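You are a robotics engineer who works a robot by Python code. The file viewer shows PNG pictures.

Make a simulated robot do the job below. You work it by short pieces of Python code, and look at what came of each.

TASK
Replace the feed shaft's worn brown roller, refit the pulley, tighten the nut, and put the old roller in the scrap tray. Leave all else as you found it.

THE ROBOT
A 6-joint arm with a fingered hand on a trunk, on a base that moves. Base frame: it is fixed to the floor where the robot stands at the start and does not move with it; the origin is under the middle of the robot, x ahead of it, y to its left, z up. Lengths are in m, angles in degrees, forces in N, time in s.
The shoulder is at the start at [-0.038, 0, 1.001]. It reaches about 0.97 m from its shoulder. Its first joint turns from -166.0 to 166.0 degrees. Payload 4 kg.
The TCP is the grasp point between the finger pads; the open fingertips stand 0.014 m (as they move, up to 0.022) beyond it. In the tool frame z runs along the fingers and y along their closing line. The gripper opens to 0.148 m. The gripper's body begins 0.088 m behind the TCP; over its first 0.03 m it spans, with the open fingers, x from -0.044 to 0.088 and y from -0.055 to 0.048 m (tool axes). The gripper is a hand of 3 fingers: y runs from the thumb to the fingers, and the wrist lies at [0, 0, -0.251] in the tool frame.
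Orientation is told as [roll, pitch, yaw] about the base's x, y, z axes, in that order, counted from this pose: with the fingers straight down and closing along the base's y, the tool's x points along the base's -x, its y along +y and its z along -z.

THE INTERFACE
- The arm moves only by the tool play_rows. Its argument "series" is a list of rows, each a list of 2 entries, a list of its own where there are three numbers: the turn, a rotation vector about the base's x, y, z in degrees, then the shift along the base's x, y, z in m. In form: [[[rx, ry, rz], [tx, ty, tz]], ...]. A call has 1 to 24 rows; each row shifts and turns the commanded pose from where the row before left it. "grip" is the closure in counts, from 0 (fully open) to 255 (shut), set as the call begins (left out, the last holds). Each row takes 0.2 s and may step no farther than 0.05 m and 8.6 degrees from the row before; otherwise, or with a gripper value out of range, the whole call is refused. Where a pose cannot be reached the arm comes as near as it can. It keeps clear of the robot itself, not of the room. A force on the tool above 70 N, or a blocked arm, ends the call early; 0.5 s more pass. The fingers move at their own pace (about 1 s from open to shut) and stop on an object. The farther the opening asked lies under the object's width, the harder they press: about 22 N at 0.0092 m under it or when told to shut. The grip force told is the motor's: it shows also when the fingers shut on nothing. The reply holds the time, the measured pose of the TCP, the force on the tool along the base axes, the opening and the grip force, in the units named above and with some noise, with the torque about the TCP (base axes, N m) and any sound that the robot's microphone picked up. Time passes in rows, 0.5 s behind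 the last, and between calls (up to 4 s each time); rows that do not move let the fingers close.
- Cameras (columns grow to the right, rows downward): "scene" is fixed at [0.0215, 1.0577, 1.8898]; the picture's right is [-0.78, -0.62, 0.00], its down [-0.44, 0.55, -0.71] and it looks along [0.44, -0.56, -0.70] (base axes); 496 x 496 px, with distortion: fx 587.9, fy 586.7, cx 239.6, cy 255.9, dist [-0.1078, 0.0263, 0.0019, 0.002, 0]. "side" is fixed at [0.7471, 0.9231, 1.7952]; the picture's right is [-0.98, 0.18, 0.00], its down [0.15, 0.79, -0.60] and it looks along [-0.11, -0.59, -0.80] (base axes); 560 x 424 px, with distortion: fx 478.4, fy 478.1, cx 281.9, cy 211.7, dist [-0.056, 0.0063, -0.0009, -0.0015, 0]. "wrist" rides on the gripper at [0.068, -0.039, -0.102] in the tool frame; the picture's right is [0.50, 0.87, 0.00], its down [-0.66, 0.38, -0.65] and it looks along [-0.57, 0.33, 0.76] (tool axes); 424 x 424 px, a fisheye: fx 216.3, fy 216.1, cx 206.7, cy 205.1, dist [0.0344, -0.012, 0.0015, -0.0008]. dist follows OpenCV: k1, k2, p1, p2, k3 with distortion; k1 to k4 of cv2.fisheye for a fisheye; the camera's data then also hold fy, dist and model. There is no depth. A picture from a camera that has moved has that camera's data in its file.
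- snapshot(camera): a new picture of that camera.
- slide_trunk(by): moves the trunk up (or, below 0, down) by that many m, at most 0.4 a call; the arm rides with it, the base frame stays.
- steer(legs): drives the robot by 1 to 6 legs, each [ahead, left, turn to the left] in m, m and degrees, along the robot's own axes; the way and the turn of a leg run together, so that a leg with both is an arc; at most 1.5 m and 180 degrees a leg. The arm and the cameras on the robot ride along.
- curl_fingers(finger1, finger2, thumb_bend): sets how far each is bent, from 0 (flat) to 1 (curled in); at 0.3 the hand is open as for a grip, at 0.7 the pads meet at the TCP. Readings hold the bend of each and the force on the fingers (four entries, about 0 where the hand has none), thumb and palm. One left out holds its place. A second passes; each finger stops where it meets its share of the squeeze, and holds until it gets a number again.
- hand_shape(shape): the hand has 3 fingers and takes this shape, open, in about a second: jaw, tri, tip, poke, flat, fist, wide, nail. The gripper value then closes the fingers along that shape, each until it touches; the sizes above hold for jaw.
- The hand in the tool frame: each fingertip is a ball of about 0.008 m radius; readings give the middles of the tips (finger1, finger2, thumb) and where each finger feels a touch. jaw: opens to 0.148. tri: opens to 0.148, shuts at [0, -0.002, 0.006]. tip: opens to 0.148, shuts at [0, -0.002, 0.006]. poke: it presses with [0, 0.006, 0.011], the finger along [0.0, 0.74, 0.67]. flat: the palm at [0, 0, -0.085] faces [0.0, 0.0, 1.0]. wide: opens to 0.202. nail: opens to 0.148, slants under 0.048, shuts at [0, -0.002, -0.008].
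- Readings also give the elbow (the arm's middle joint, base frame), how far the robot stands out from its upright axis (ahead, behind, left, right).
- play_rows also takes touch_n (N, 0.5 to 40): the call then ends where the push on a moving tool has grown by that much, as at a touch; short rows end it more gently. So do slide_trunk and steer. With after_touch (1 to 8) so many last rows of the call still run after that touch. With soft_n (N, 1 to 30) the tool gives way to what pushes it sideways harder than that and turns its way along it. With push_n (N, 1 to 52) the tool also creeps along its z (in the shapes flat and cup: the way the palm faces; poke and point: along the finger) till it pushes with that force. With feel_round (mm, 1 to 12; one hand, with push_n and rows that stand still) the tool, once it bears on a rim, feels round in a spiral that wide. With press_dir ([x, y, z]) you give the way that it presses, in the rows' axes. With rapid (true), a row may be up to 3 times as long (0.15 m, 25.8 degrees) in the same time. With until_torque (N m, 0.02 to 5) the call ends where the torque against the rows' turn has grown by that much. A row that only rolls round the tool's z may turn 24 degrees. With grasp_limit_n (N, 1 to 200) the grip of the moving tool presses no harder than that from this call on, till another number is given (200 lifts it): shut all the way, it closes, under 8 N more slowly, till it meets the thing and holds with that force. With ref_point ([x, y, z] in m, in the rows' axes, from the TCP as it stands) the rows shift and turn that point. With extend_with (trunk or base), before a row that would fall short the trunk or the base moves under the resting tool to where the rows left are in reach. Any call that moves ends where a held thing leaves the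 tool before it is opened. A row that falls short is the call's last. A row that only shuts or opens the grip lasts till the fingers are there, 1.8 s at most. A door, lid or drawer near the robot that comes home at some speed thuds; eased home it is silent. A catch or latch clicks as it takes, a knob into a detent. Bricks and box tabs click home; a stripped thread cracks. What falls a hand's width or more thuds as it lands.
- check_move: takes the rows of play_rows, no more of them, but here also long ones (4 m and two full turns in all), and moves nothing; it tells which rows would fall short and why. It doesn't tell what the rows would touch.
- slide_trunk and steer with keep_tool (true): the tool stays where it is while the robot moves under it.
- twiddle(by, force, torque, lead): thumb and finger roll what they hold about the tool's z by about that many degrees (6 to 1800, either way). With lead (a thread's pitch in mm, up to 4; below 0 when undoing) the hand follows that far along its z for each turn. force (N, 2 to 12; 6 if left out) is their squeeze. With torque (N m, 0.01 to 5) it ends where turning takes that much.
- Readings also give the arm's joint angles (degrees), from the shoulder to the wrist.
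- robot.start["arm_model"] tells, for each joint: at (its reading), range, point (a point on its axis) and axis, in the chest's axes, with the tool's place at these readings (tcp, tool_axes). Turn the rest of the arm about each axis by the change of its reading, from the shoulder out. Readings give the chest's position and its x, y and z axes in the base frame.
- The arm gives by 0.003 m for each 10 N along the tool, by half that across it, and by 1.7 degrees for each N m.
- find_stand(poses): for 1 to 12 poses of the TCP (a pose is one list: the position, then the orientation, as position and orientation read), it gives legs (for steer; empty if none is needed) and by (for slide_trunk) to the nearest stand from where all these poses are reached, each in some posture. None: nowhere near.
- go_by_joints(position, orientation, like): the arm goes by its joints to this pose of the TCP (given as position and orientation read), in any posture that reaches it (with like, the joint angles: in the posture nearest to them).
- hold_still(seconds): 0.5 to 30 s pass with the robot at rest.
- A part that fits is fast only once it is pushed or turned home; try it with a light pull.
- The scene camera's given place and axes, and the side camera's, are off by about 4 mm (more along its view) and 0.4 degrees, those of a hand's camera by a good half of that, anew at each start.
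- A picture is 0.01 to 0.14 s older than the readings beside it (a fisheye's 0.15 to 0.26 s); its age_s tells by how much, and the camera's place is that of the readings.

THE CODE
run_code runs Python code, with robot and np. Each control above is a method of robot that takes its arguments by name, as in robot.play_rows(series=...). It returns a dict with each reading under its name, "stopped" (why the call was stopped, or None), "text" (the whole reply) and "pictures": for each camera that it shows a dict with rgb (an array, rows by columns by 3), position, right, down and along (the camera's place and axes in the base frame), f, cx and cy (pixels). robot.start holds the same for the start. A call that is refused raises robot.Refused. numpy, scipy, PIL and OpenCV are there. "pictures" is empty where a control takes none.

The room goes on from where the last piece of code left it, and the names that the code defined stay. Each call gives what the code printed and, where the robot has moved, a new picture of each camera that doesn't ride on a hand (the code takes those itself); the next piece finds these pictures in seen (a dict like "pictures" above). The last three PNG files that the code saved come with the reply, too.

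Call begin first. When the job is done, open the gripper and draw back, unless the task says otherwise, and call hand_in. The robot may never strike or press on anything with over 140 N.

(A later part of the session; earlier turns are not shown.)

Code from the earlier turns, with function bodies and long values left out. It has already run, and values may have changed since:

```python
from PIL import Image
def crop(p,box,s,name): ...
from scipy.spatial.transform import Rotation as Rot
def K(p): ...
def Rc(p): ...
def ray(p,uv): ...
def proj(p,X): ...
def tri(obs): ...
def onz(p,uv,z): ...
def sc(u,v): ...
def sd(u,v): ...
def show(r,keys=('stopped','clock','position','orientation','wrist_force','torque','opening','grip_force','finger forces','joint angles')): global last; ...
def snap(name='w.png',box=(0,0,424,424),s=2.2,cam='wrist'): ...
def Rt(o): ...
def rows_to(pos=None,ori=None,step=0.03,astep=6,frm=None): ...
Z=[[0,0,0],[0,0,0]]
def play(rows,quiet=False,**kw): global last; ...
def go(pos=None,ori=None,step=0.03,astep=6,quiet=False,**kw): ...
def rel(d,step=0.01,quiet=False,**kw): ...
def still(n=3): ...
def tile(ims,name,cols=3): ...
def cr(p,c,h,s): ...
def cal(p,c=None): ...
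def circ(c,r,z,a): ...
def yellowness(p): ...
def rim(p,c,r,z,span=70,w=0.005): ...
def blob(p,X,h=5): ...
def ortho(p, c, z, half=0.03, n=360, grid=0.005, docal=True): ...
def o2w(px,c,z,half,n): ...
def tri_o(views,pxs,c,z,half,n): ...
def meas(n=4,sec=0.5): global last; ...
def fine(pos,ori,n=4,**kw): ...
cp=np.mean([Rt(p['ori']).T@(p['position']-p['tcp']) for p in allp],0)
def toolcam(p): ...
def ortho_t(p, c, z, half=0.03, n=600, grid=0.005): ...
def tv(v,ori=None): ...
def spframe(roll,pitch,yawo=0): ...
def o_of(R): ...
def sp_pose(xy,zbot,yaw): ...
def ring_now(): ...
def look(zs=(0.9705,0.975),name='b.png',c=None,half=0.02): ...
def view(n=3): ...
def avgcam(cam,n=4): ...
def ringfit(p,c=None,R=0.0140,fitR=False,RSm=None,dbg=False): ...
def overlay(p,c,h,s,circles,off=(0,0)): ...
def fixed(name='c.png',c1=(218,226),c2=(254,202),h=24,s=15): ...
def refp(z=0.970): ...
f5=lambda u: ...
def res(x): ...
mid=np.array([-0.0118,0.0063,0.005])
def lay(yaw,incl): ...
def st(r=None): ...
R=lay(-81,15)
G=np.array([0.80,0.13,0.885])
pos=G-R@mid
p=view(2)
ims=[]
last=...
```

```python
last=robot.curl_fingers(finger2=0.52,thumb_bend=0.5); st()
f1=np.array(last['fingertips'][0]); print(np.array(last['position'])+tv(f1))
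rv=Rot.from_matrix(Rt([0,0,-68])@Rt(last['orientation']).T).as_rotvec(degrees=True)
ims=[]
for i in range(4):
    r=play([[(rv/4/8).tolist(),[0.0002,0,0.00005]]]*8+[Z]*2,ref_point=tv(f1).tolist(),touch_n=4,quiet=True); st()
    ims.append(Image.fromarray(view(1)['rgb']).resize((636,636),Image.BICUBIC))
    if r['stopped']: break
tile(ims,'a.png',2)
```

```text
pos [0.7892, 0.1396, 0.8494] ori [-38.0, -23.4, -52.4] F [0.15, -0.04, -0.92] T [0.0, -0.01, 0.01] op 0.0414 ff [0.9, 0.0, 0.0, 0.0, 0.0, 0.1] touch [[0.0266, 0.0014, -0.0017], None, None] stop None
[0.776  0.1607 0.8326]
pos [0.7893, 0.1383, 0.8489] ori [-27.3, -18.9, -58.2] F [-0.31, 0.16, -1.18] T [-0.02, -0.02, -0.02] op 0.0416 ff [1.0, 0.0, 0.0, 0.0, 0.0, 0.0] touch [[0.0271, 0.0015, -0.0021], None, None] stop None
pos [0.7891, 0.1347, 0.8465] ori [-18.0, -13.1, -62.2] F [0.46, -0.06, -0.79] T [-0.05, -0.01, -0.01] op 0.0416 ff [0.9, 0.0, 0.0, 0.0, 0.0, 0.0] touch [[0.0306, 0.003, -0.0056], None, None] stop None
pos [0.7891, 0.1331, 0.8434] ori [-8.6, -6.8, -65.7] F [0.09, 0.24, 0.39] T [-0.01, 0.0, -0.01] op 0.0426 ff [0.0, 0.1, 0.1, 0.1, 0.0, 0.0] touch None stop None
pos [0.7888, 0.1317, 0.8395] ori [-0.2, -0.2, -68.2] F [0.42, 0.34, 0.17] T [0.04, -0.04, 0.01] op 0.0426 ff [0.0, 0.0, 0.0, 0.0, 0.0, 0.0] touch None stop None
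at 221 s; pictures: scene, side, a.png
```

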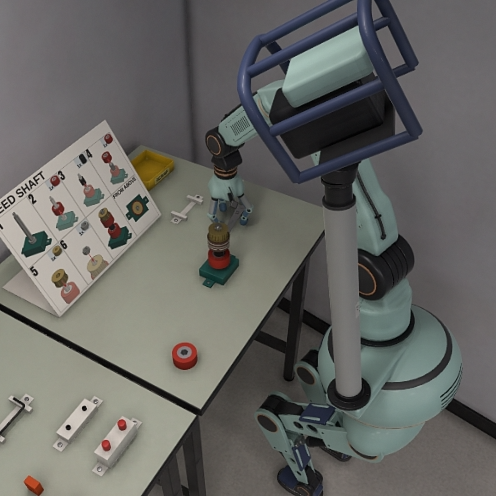

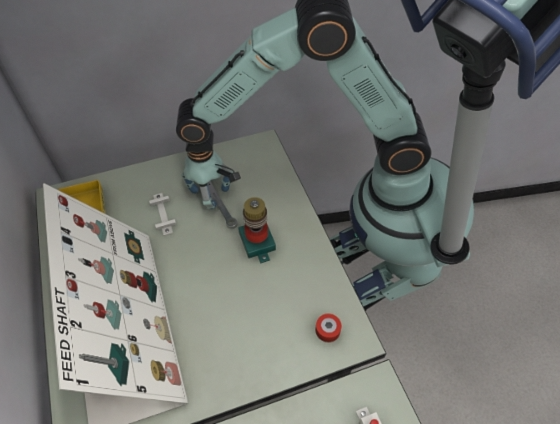

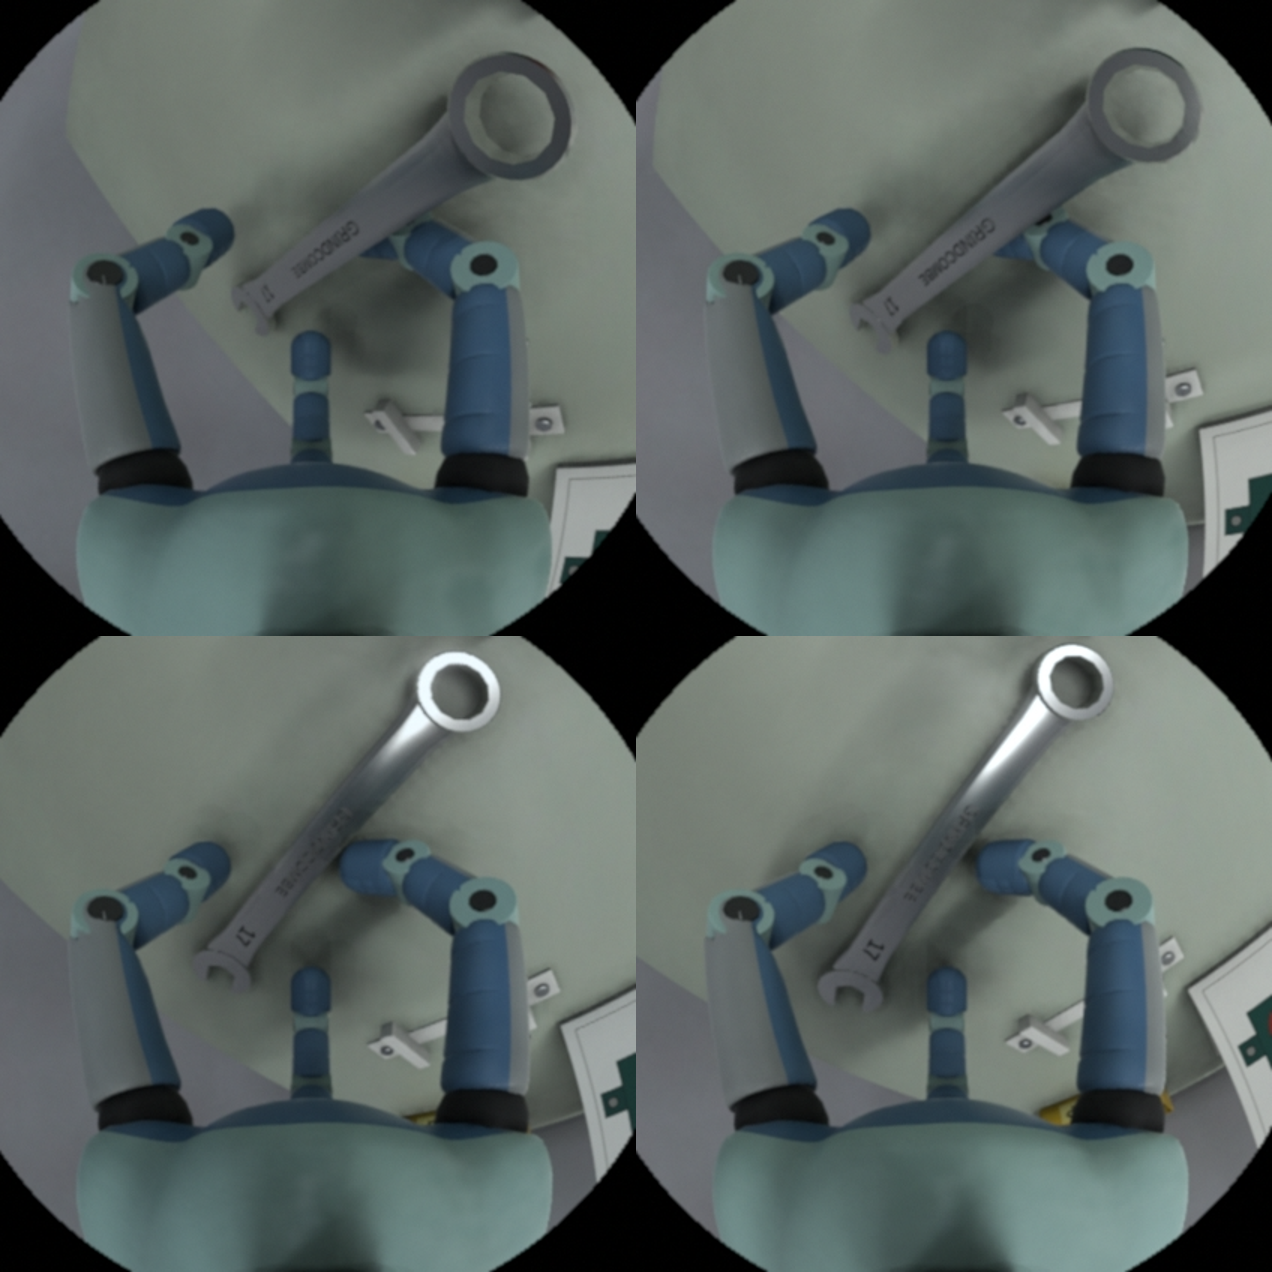

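```python
rel([0,0,0.008],step=0.004,quiet=True)
last=play([Z]*3,grip=180,quiet=True); st(); print(last['fingertips'],last['shape'])
p=view(3); print(cal(p)['position']-Rt(last['orientation'])@cp)
tile([ortho_t(p,[0.01,-0.005],last['position'][2]-0.830,0.12,720,0.01),ortho(p,[0.775,0.14],0.830,0.12,720,0.01)],'b.png',2)
```

```text
pos [0.7895, 0.1314, 0.8476] ori [-0.2, -0.2, -68.2] F [-0.22, -0.06, 0.04] T [0.01, 0.02, 0.01] op 0.0432 ff [0.1, 0.0, 0.0, 0.0, 0.0, 0.0] touch None stop None
[[0.0256, 0.0153, 0.0056], [-0.0251, 0.0136, 0.006], [-0.0002, -0.03, 0.0057]] jaw
[0.7879 0.1318 0.8472]
at 223 s; pictures: scene, side, b.png
```

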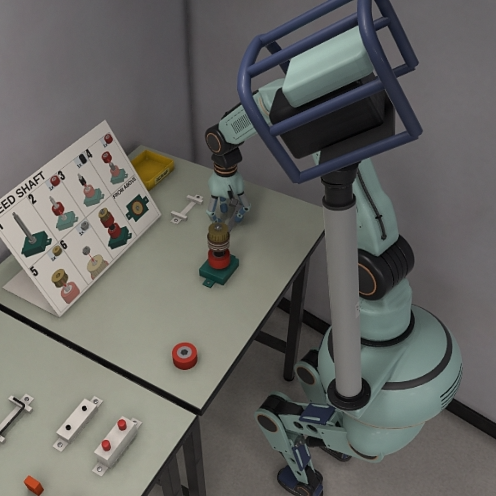

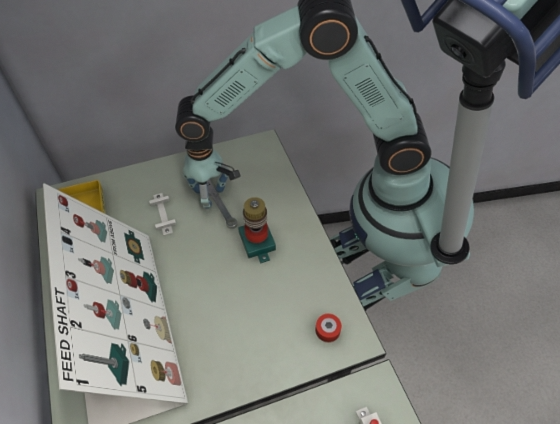

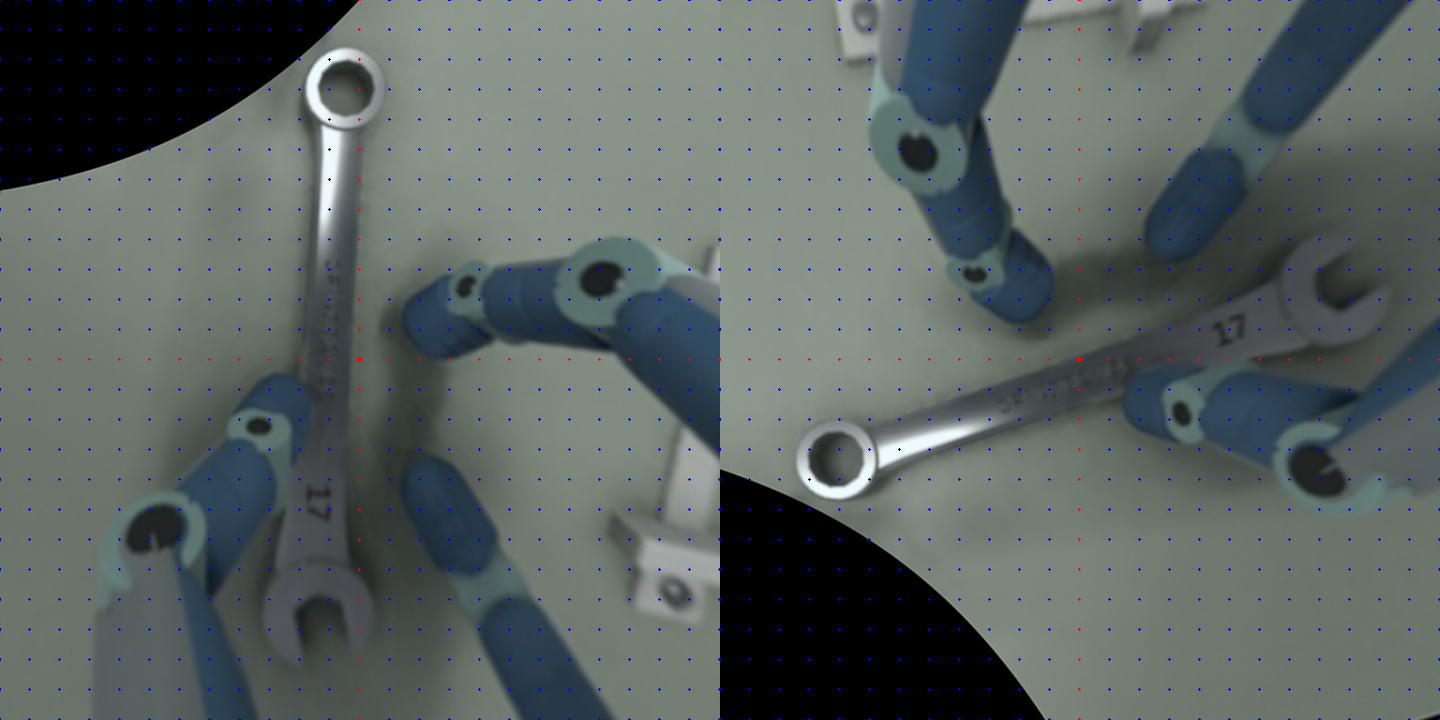

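```python
last=robot.curl_fingers(finger1=0.61,finger2=0.61,thumb_bend=0.57)
rv=Rot.from_matrix(Rt([0,0,-71.6])@Rt(last['orientation']).T).as_rotvec(degrees=True)
play([[(rv/2).tolist(),(tv([0.008,-0.0112,0])/2).tolist()]]*2+[Z],quiet=True)
r=rel([0,0,-0.016],step=0.001,touch_n=2.5,quiet=True); st(still(4))
p=view(2); ims=[ortho_t(p,[0.0,-0.005],last['position'][2]-0.829,0.12,720,0.01)]
last=robot.curl_fingers(thumb_bend=0.655); st(still(4)); print(last['fingertips'])
p=view(2); ims.append(ortho_t(p,[0.0,-0.005],last['position'][2]-0.829,0.12,720,0.01))
tile(ims,'b.png',2)
```

```text
{'stopped': "stopped in row 15: the force on the tool changed by as much as was asked; the commanded pose now lies on the row's line, as far along as the tool got", 'clock': 228.1, 'position': [0.7763, 0.135, 0.8356], 'orientation': [0.2, 0.0, -71.4], 'wrist_force': [-0.2, -0.4, 0.0], 'torque': [0.01, 0.02, 0.02], 'opening': 0.0352, 'grip_force': 0.1, 'finger forces': [0.2, 0.2, 0.1, 0.0, 0.1, 0.0], 'joint angles': [7.2, 14.6, 0.0, 113.2, 2.2, 41.0, -27.4]}
pos [0.7763, 0.135, 0.8357] ori [0.2, 0.0, -71.4] F [0.29, 0.06, 0.3] T [0.0, 0.02, -0.01] op 0.0364 ff [0.2, 0.3, 0.0, 0.0, 0.0, 0.1] touch None stop None
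{'stopped': 'stopped in row 3: the held thing left the tool; the commanded pose is now the measured one', 'clock': 231.2, 'position': [0.7747, 0.1347, 0.8355], 'orientation': [0.2, -0.1, -71.4], 'wrist_force': [0.9, 0.3, 2.7], 'torque': [-0.02, -0.02, -0.01], 'opening': 0.0208, 'grip_force': 3.0, 'finger forces': [2.1, 1.5, 0.0, 0.0, 2.7, 0.0], 'joint angles': [7.3, 14.4, 0.0, 113.2, 2.2, 41.0, -27.4]}
pos [0.7747, 0.1347, 0.8355] ori [0.2, -0.1, -71.4] F [0.63, 0.32, 1.82] T [-0.02, -0.02, -0.01] op 0.0208 ff [2.1, 1.5, 0.0, 0.0, 2.7, 0.0] touch [[0.0223, 0.0103, 0.0101], [-0.0206, 0.0086, 0.0109], [0.0003, -0.0089, 0.01]] stop stopped in row 3: the held thing left the tool; the commanded pose is now the measured one
[[0.0208, 0.0148, 0.0059], [-0.0211, 0.0135, 0.0056], [0.0005, -0.0132, 0.0055]]
at 231 s; pictures: scene, side, b.png
```

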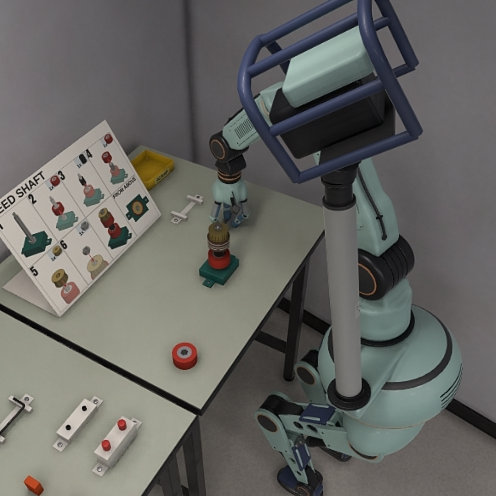

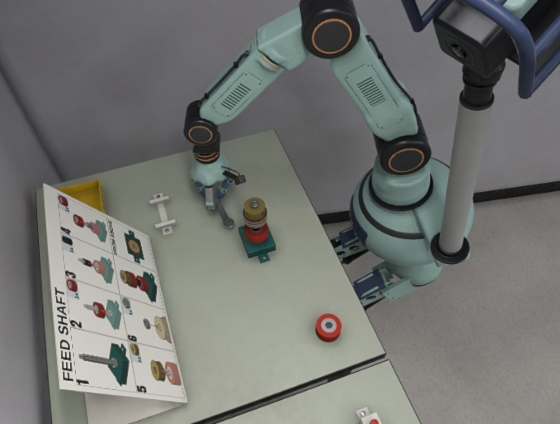

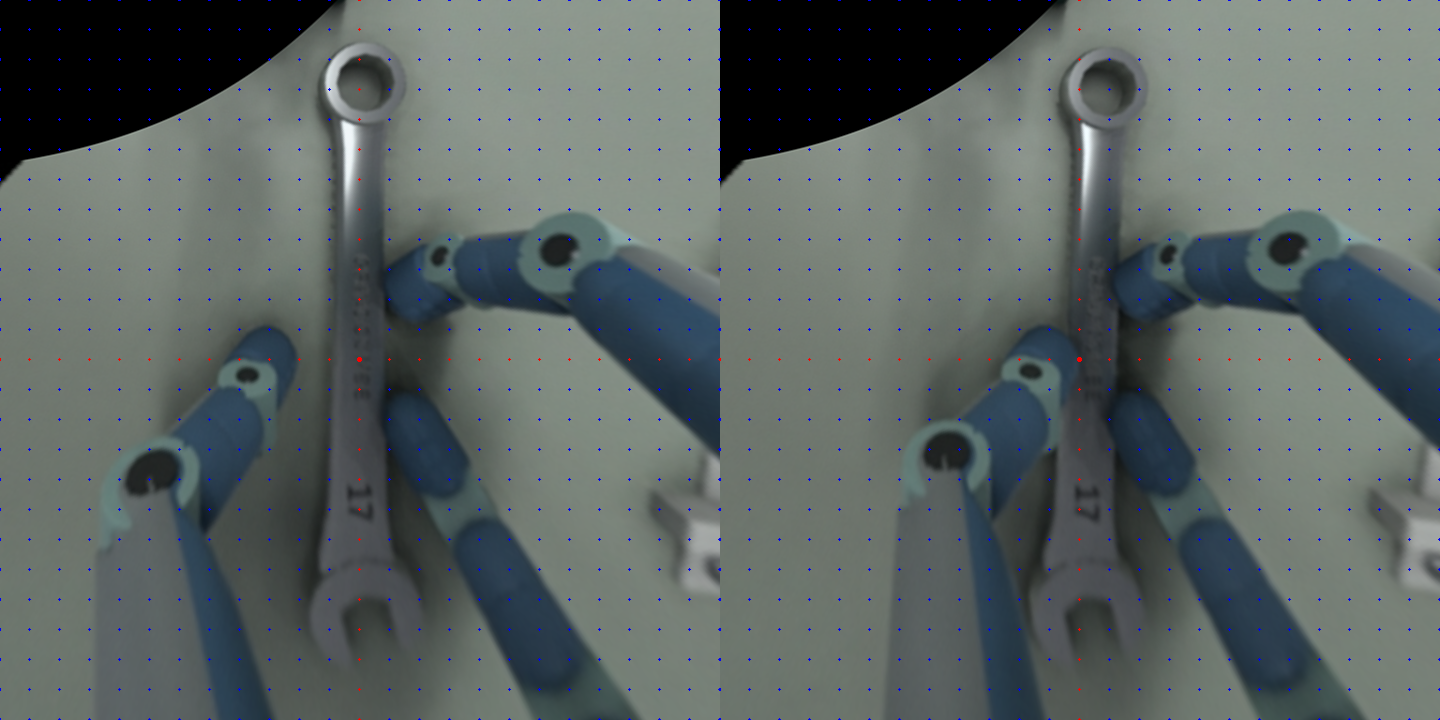

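```python
last=robot.curl_fingers(thumb_bend=0.57)
rel([0,0,0.04],step=0.01,quiet=True)
ims=[]
for shp in ('tip','nail'):
    last=robot.hand_shape(shape=shp)
    for g in (170,190,205,220,240):
        r=play([Z]*5,grip=g,quiet=True); print(shp,g,r['opening'],r['fingertips'])
        if g in (190,220): ims.append(Image.fromarray(view(1)['rgb']).resize((636,636),Image.BICUBIC))
tile(ims,'a.png',2)
```

```text
tip 170 0.0499 [[0.0278, 0.0155, 0.0058], [-0.0281, 0.0158, 0.0052], [-0.0004, -0.033, 0.006]]
tip 190 0.038 [[0.0233, 0.0128, 0.0058], [-0.0226, 0.0134, 0.0058], [-0.0002, -0.0265, 0.0061]]
tip 205 0.0294 [[0.019, 0.0117, 0.006], [-0.0182, 0.0112, 0.0056], [0.0003, -0.0223, 0.0052]]
tip 220 0.021 [[0.0144, 0.0095, 0.0066], [-0.0152, 0.0087, 0.0052], [-0.0003, -0.0176, 0.006]]
tip 240 0.0087 [[0.0105, 0.0059, 0.0043], [-0.0096, 0.0062, 0.0046], [-0.0001, -0.0122, 0.0064]]
nail 170 0.049 [[0.0277, 0.0154, -0.0073], [-0.0278, 0.0154, -0.0071], [-0.0003, -0.0327, -0.0062]]
nail 190 0.0388 [[0.0241, 0.014, -0.0077], [-0.022, 0.0125, -0.0074], [-0.0004, -0.0274, -0.0078]]
nail 205 0.0286 [[0.0191, 0.0106, -0.0072], [-0.019, 0.0108, -0.0083], [-0.0007, -0.0221, -0.0078]]
nail 220 0.0191 [[0.0151, 0.0089, -0.0089], [-0.0146, 0.0087, -0.0078], [0.0002, -0.0181, -0.0076]]
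nail 240 0.0093 [[0.011, 0.0057, -0.0083], [-0.0107, 0.0063, -0.0075], [-0.0001, -0.0125, -0.0075]]
at 254 s; pictures: scene, side, a.png
```

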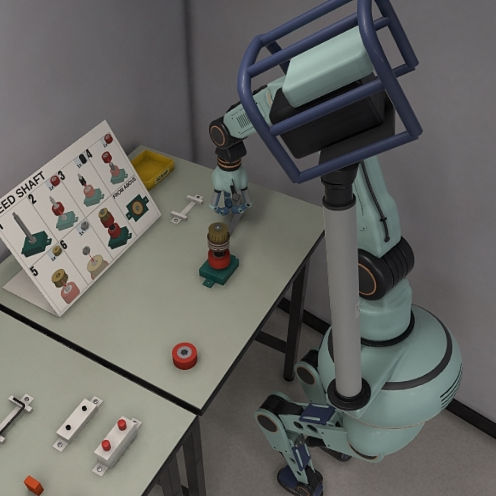

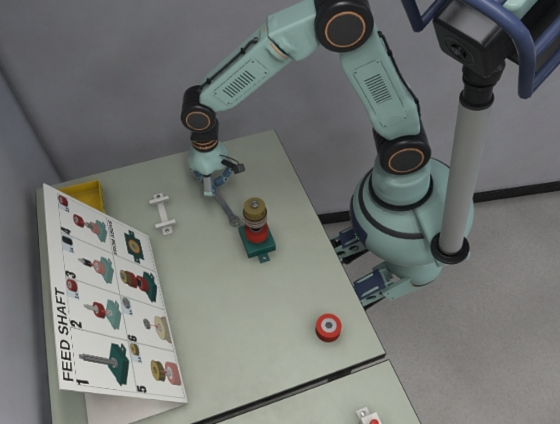

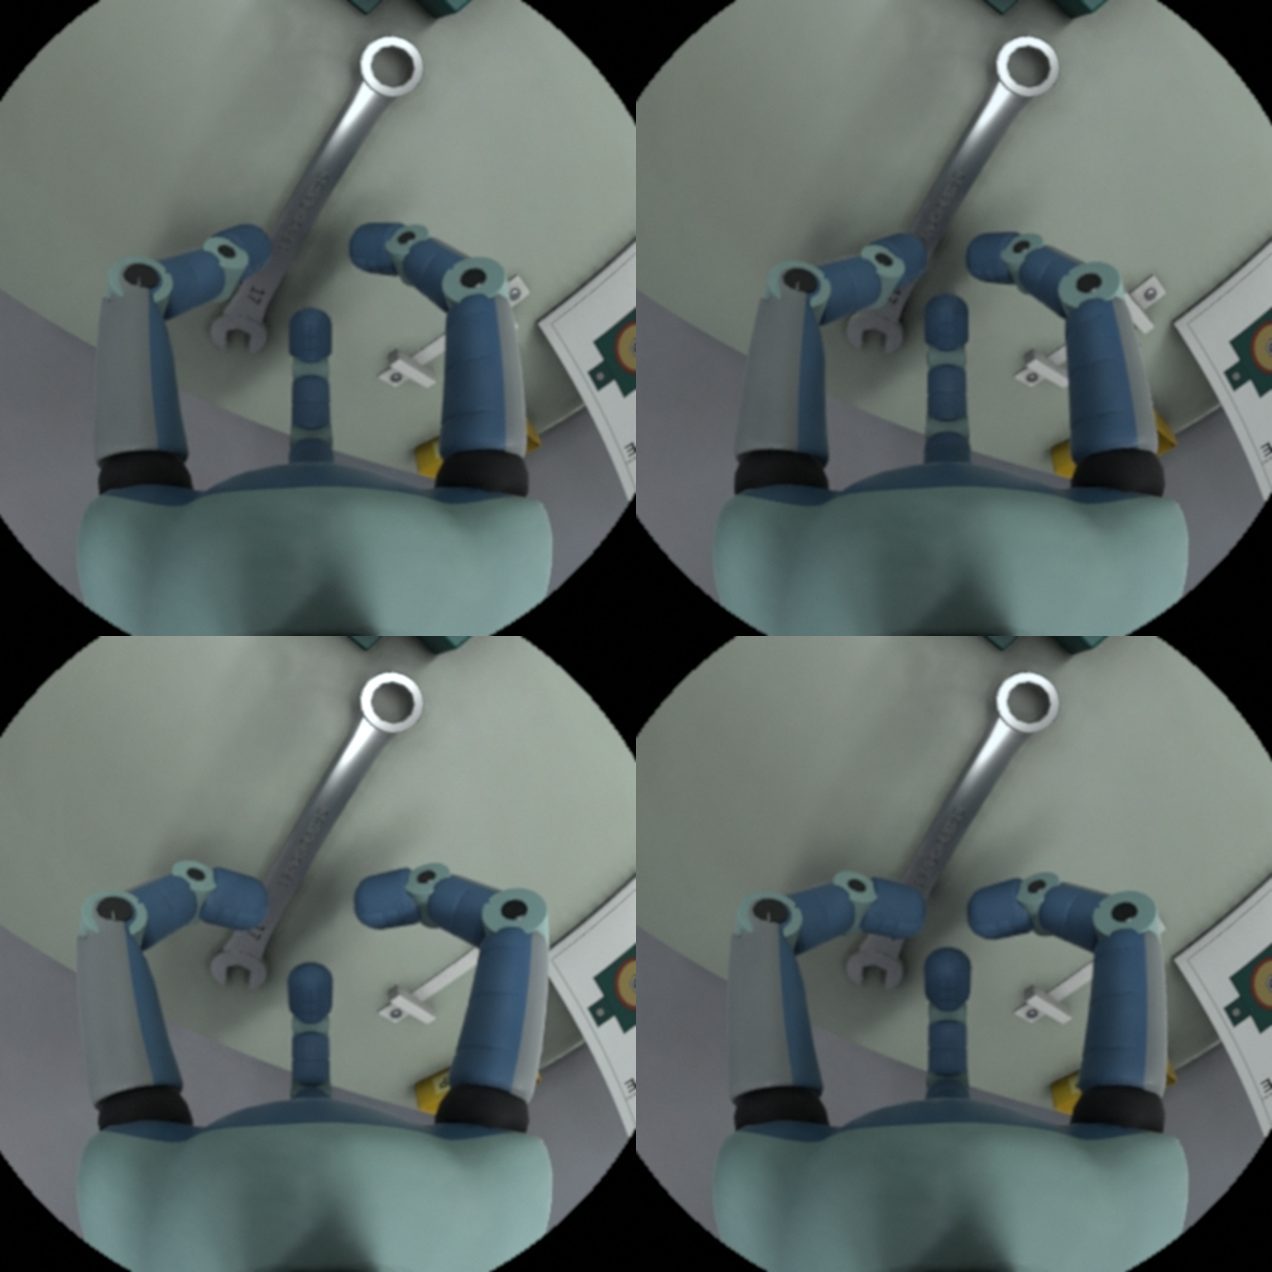

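```python
play([[[0,0,-1.7],tv([-0.002,0.0065,0]).tolist()]]+[Z]*3,grip=178,quiet=True)
rel([0,0,-0.03],step=0.005,touch_n=3,quiet=True); st(still(3))
p=view(2); ims=[ortho_t(p,[0.0,-0.005],last['position'][2]-0.828,0.12,720,0.01)]
r=rel([0,0,-0.024],step=0.001,touch_n=2.5,quiet=True); st(still(4)); print(last['fingertips'])
p=view(2); ims.append(ortho_t(p,[0.0,-0.005],last['position'][2]-0.828,0.12,720,0.01))
tile(ims,'b.png',2)
```

```text
pos [0.7828, 0.1348, 0.8458] ori [0.0, -0.1, -72.9] F [-0.17, 0.1, -0.26] T [-0.03, -0.02, 0.0] op 0.0469 ff [0.0, 0.0, 0.1, 0.1, 0.0, 0.0] touch None stop None
pos [0.7823, 0.1343, 0.8226] ori [0.0, -0.1, -72.9] F [-0.82, -0.12, 0.75] T [-0.02, -0.02, -0.01] op 0.0469 ff [0.0, 0.0, 0.0, 0.1, 0.9, 0.0] touch [None, None, [0.0, -0.0235, -0.0038]] stop None
[[0.0259, 0.0151, -0.0092], [-0.0258, 0.0146, -0.0081], [-0.0007, -0.0311, -0.0082]]
at 263 s; pictures: scene, side, b.png
```

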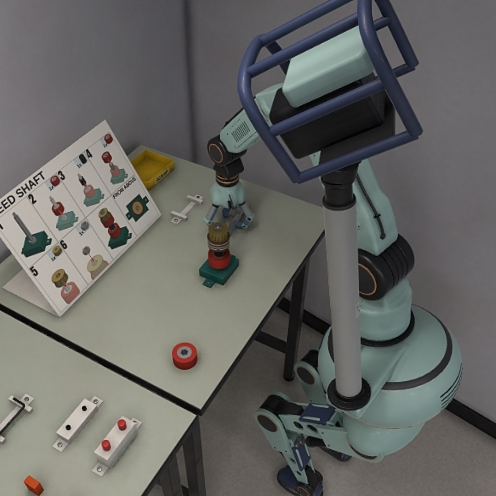

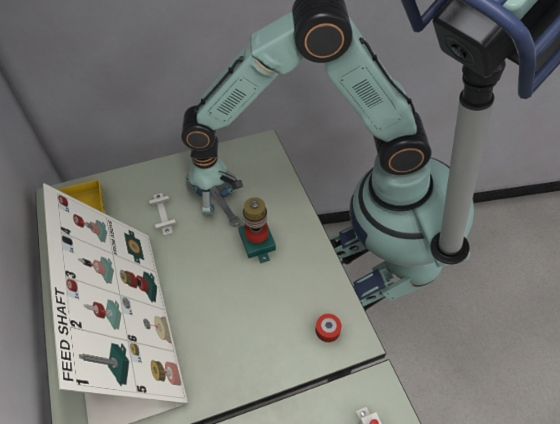

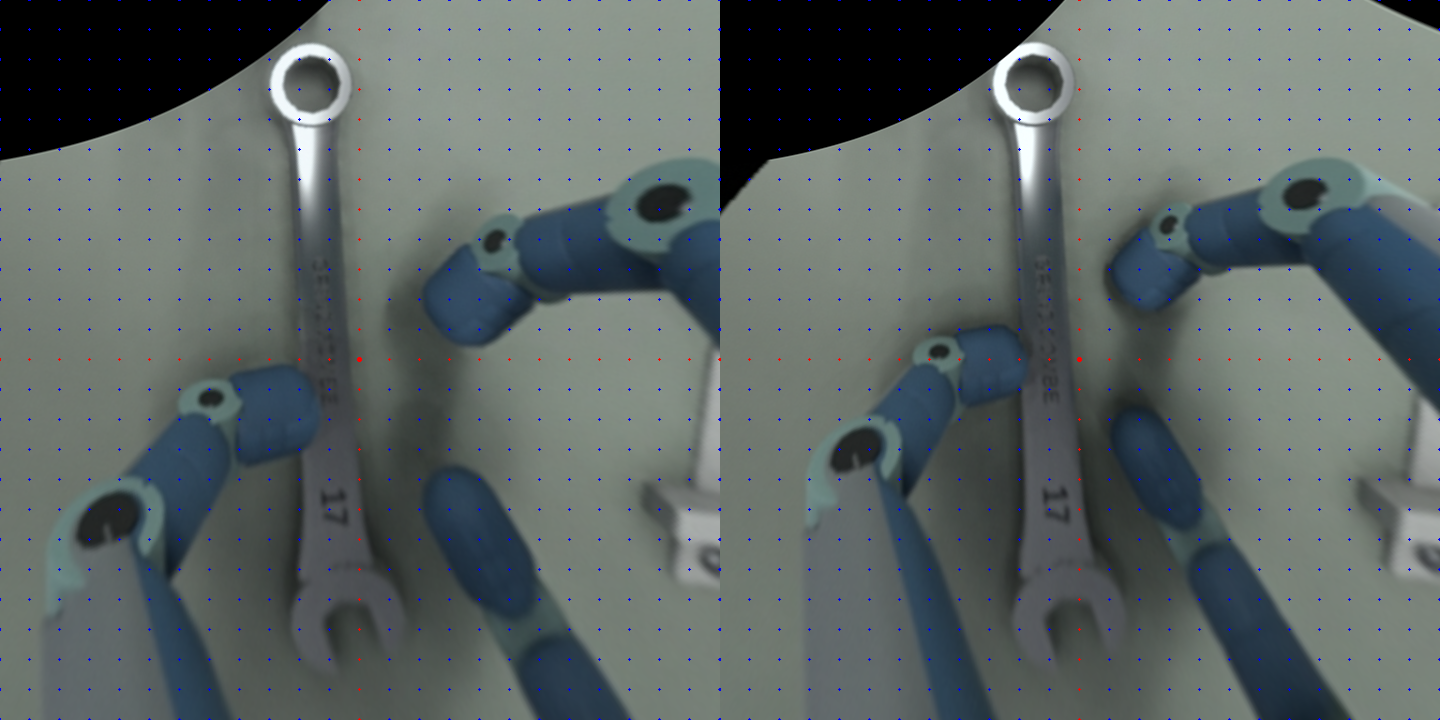

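```python
rel([0,0,0.01],step=0.005,quiet=True)
play([[[0,0,3.0],tv([0,-0.0100,0]).tolist()]]+[Z]*2,quiet=True)
r=rel([0,0,-0.016],step=0.001,touch_n=2.5,quiet=True); st(still(4)); print(last['fingertips'])
p=view(2); ims=[ortho_t(p,[0.0,-0.005],last['position'][2]-0.828,0.12,720,0.01)]
tile(ims,'b.png',1)
```

```text
{'stopped': "stopped in row 14: the force on the tool changed by as much as was asked; the commanded pose now lies on the row's line, as far along as the tool got", 'clock': 268.3, 'position': [0.7727, 0.1331, 0.8188], 'orientation': [0.1, -0.1, -70.1], 'wrist_force': [0.5, -0.4, -0.4], 'torque': [-0.01, -0.02, -0.04], 'opening': 0.0397, 'grip_force': 5.7, 'finger forces': [0.0, 0.0, 0.1, 0.0, 0.0, 0.0], 'joint angles': [7.6, 15.9, 0.0, 114.4, 2.4, 38.5, -29.1]}
pos [0.7728, 0.1331, 0.8192] ori [0.1, -0.1, -70.1] F [-0.02, -0.03, 0.73] T [0.02, 0.03, -0.01] op 0.0472 ff [0.3, 0.1, 0.1, 0.1, 0.2, 0.0] touch None stop None
[[0.0263, 0.0149, -0.0084], [-0.026, 0.0152, -0.0076], [0.0007, -0.0291, -0.0077]]
at 269 s; pictures: scene, side, b.png
```

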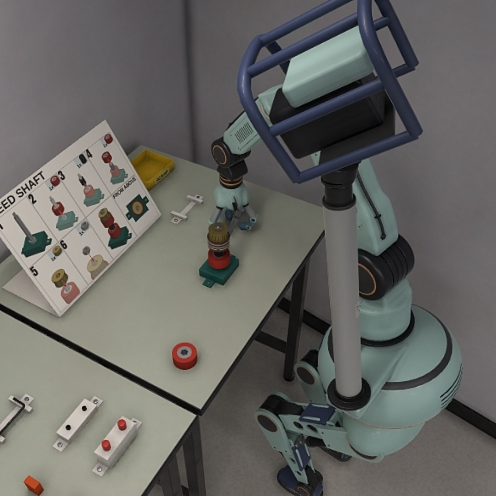

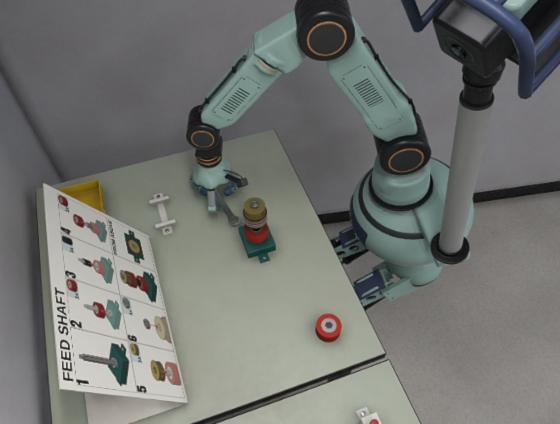

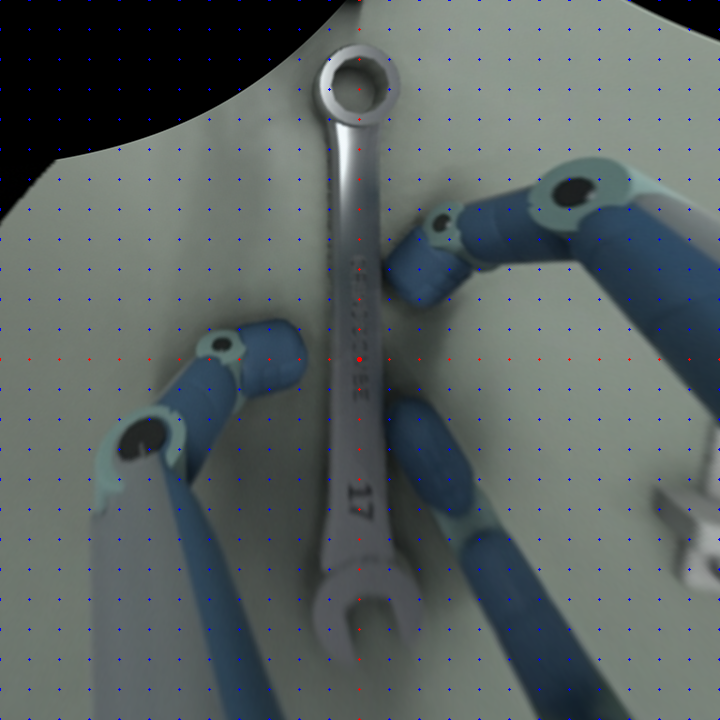

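```python
r=play([Z]*10,grip=235,grasp_limit_n=6,push_n=3,quiet=True); st(); print(last['fingertips'],last['grip_force'])
r=still(5); st(); print(last['fingertips'],last['grip_force'])
p=view(2); ims=[ortho_t(p,[0.0,-0.005],-0.009,0.12,720,0.01),Image.fromarray(p['rgb']).resize((720,720),Image.BICUBIC)]
tile(ims,'b.png',2)
```

```text
pos [0.7724, 0.132, 0.8208] ori [0.1, -0.1, -70.2] F [0.41, 0.17, 1.57] T [0.05, 0.0, 0.02] op 0.0434 ff [1.3, 0.1, 0.1, 0.0, 0.0, 0.1] touch [[0.0232, 0.013, 0.0008], None, None] stop None
[[0.0263, 0.0149, -0.0084], [-0.0264, 0.0146, -0.0091], [0.0007, -0.0291, -0.0077]] 0.1
pos [0.7724, 0.132, 0.8208] ori [0.1, -0.1, -70.2] F [0.02, -0.01, 1.2] T [0.03, 0.02, -0.02] op 0.0434 ff [1.2, 0.1, 0.0, 0.0, 0.0, 0.1] touch [[0.0232, 0.0126, -0.0002], None, None] stop None
[[0.0263, 0.0149, -0.0084], [-0.0264, 0.0146, -0.0091], [0.0007, -0.0291, -0.0077]] 0.2
at 278 s; pictures: scene, side, b.png
```

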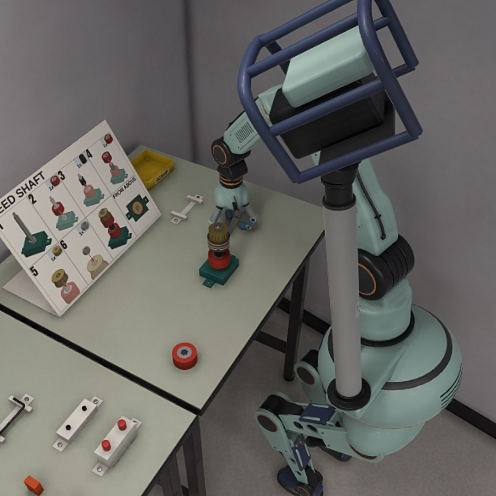

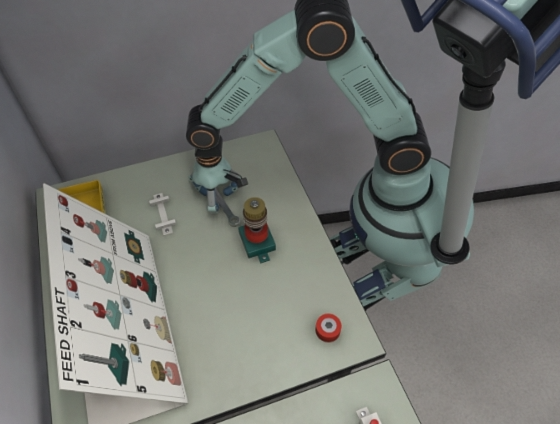

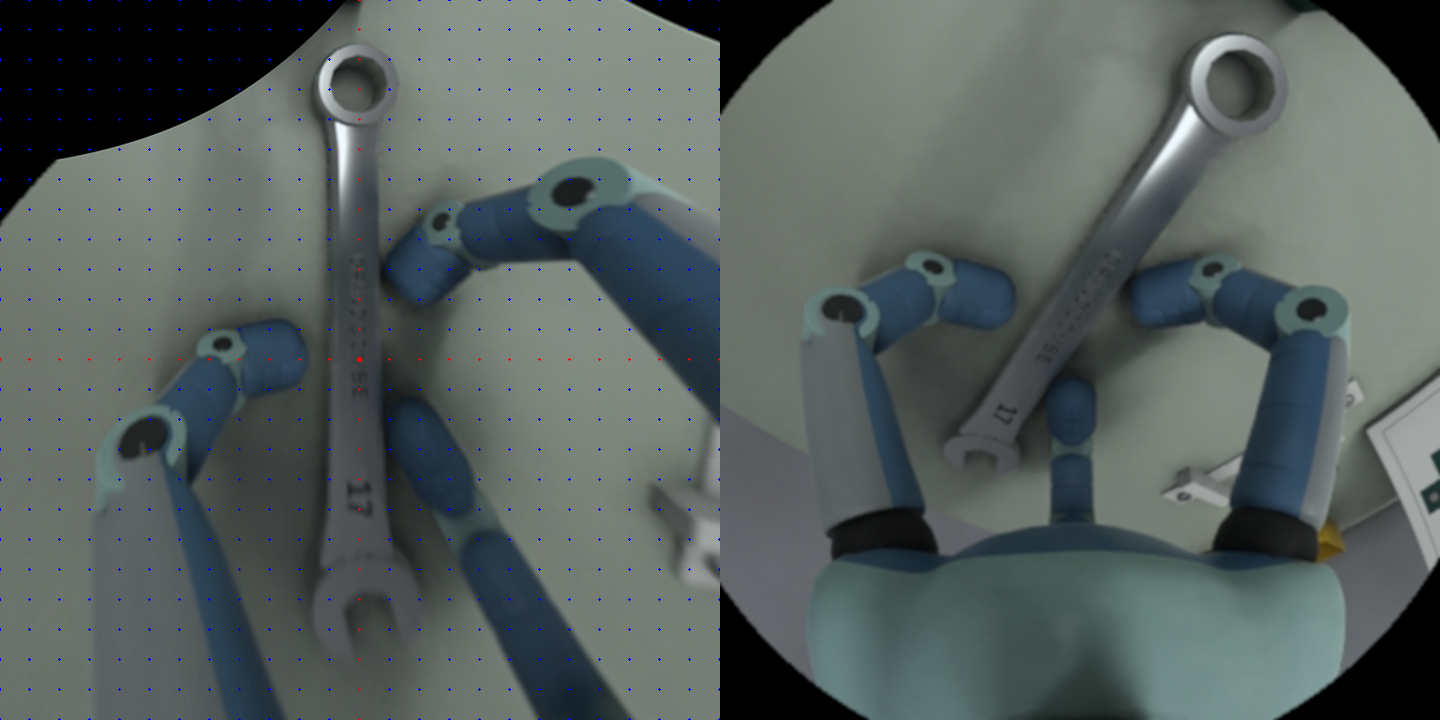

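```python
r=play([Z]*10,grip=255,grasp_limit_n=6,push_n=3,quiet=True); st(); print(last['fingertips'],last['grip_force'],last['clock'])
r=still(5); st(); print(last['fingertips'],last['grip_force'])
p=view(2); ims=[ortho_t(p,[0.0,-0.005],-0.009,0.12,720,0.01),Image.fromarray(p['rgb']).resize((720,720),Image.BICUBIC)]
tile(ims,'b.png',2)
```

```text
pos [0.7721, 0.1316, 0.8206] ori [0.1, -0.2, -70.1] F [0.38, -0.76, 3.45] T [-0.03, 0.03, 0.01] op 0.0175 ff [0.4, 6.3, 0.0, 0.0, 7.7, 0.1] touch [[0.01, 0.0009, -0.004], [-0.004, 0.0006, -0.0057], [0.0002, -0.0172, -0.0057]] stop None
[[0.013, 0.0082, -0.0112], [-0.0047, 0.006, -0.0096], [-0.0001, -0.0219, -0.0077]] 5.6 282.7
pos [0.7721, 0.1316, 0.8206] ori [0.1, -0.2, -70.1] F [-0.47, -1.17, 3.67] T [-0.01, 0.01, -0.01] op 0.0175 ff [0.4, 6.3, 0.0, 0.1, 7.7, 0.1] touch [[0.0094, 0.0012, -0.0042], [-0.0043, 0.0012, -0.0058], [-0.0006, -0.0169, -0.0068]] stop None
[[0.013, 0.0082, -0.0112], [-0.0047, 0.006, -0.0096], [-0.0001, -0.0219, -0.0077]] 6.2
at 284 s; pictures: scene, side, b.png
```

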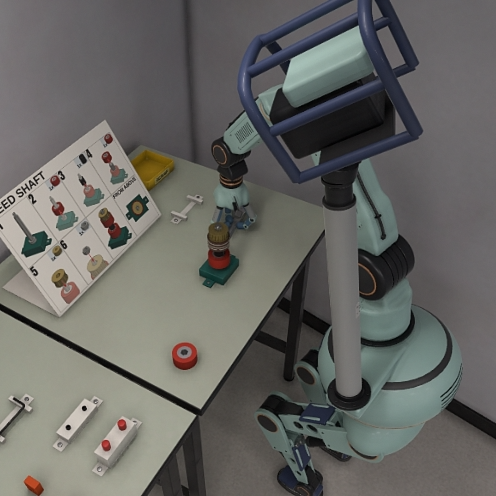

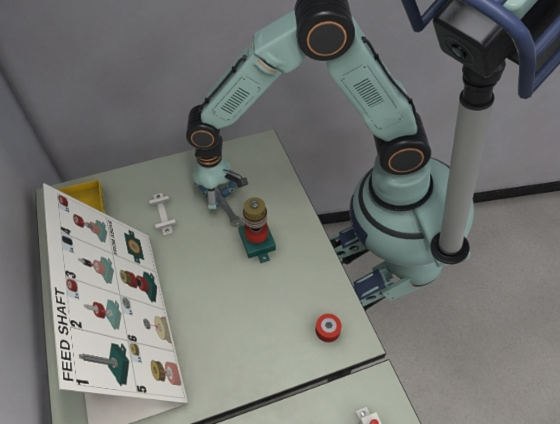

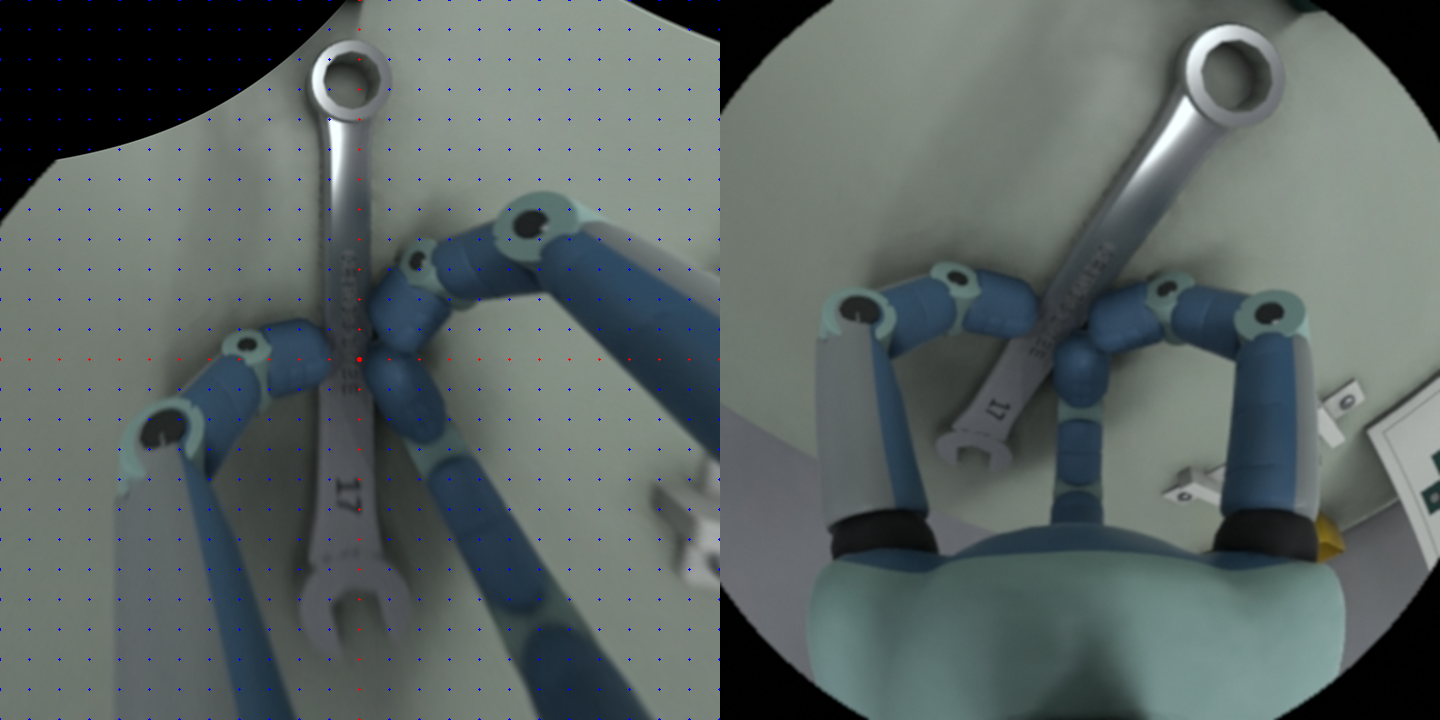

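```python
r=rel([0,0,0.008],step=0.002,quiet=True); r=still(6); st(); print(last['fingertips'],last['grip_force'])
p=view(2); ims=[ortho_t(p,[0.0,-0.005],-0.009,0.12,720,0.01),Image.fromarray(p['rgb']).resize((720,720),Image.BICUBIC)]
tile(ims,'b.png',2)
```

```text
pos [0.7719, 0.132, 0.8271] ori [0.1, -0.2, -70.1] F [0.07, 0.03, -0.9] T [-0.03, 0.01, -0.01] op 0.0136 ff [0.8, 6.6, 0.0, 0.0, 5.9, 0.0] touch [[0.0064, 0.0018, -0.006], [-0.0028, -0.0006, -0.006], [0.001, -0.0176, 0.0009]] stop None
[[0.012, 0.0067, -0.0099], [-0.0033, 0.0049, -0.0096], [-0.0001, -0.0215, -0.007]] 5.9
at 286 s; pictures: scene, side, b.png
```

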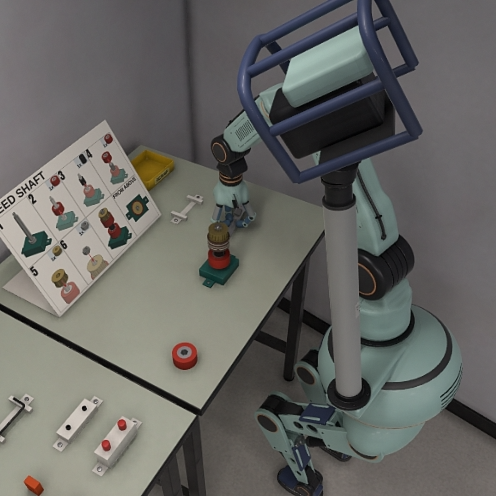

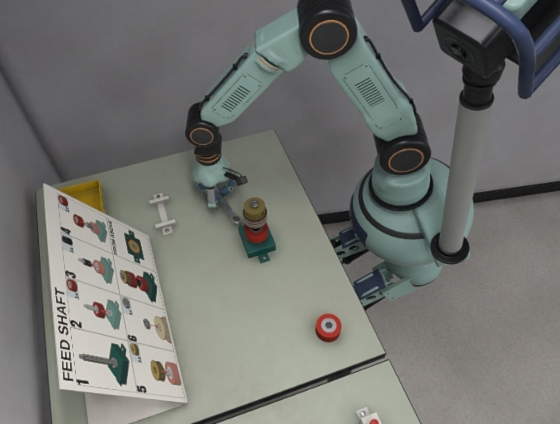

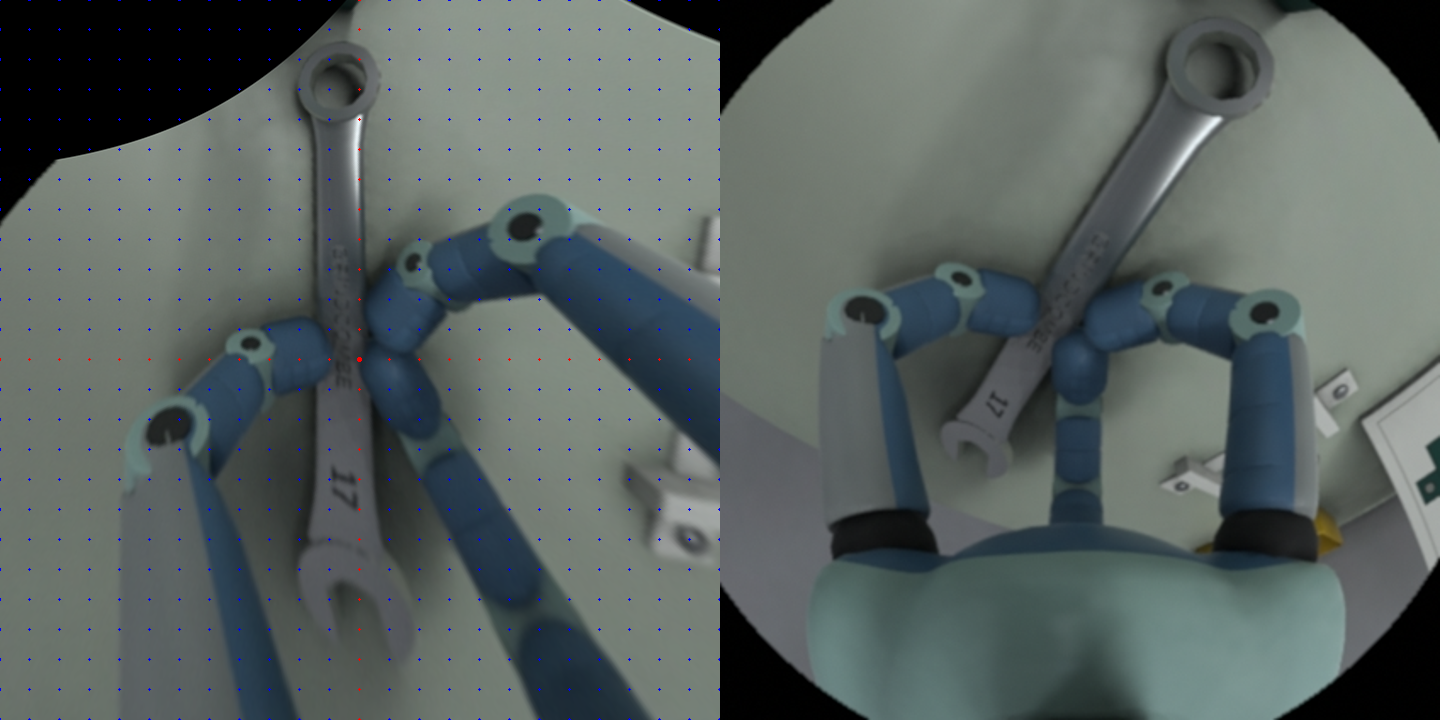

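```python
r=rel([0,0,0.008],step=0.002,quiet=True); r=still(8); st(); print(last['fingertips'],last['grip_force'])
p=view(2); ims=[ortho_t(p,[0.0,-0.005],-0.005,0.12,720,0.01),Image.fromarray(p['rgb']).resize((720,720),Image.BICUBIC)]
tile(ims,'b.png',2)
```

```text
pos [0.7735, 0.133, 0.8359] ori [0.1, -0.1, -70.1] F [-0.12, -0.07, -1.36] T [0.05, 0.01, -0.03] op 0.0134 ff [0.0, 6.4, 0.1, 0.1, 5.6, 0.0] touch [None, [-0.0024, -0.0014, -0.0069], [0.0001, -0.017, 0.0012]] stop None
[[0.012, 0.0058, -0.0103], [-0.0033, 0.0049, -0.0096], [-0.0001, -0.0215, -0.007]] 6.2
at 289 s; pictures: scene, side, b.png
```

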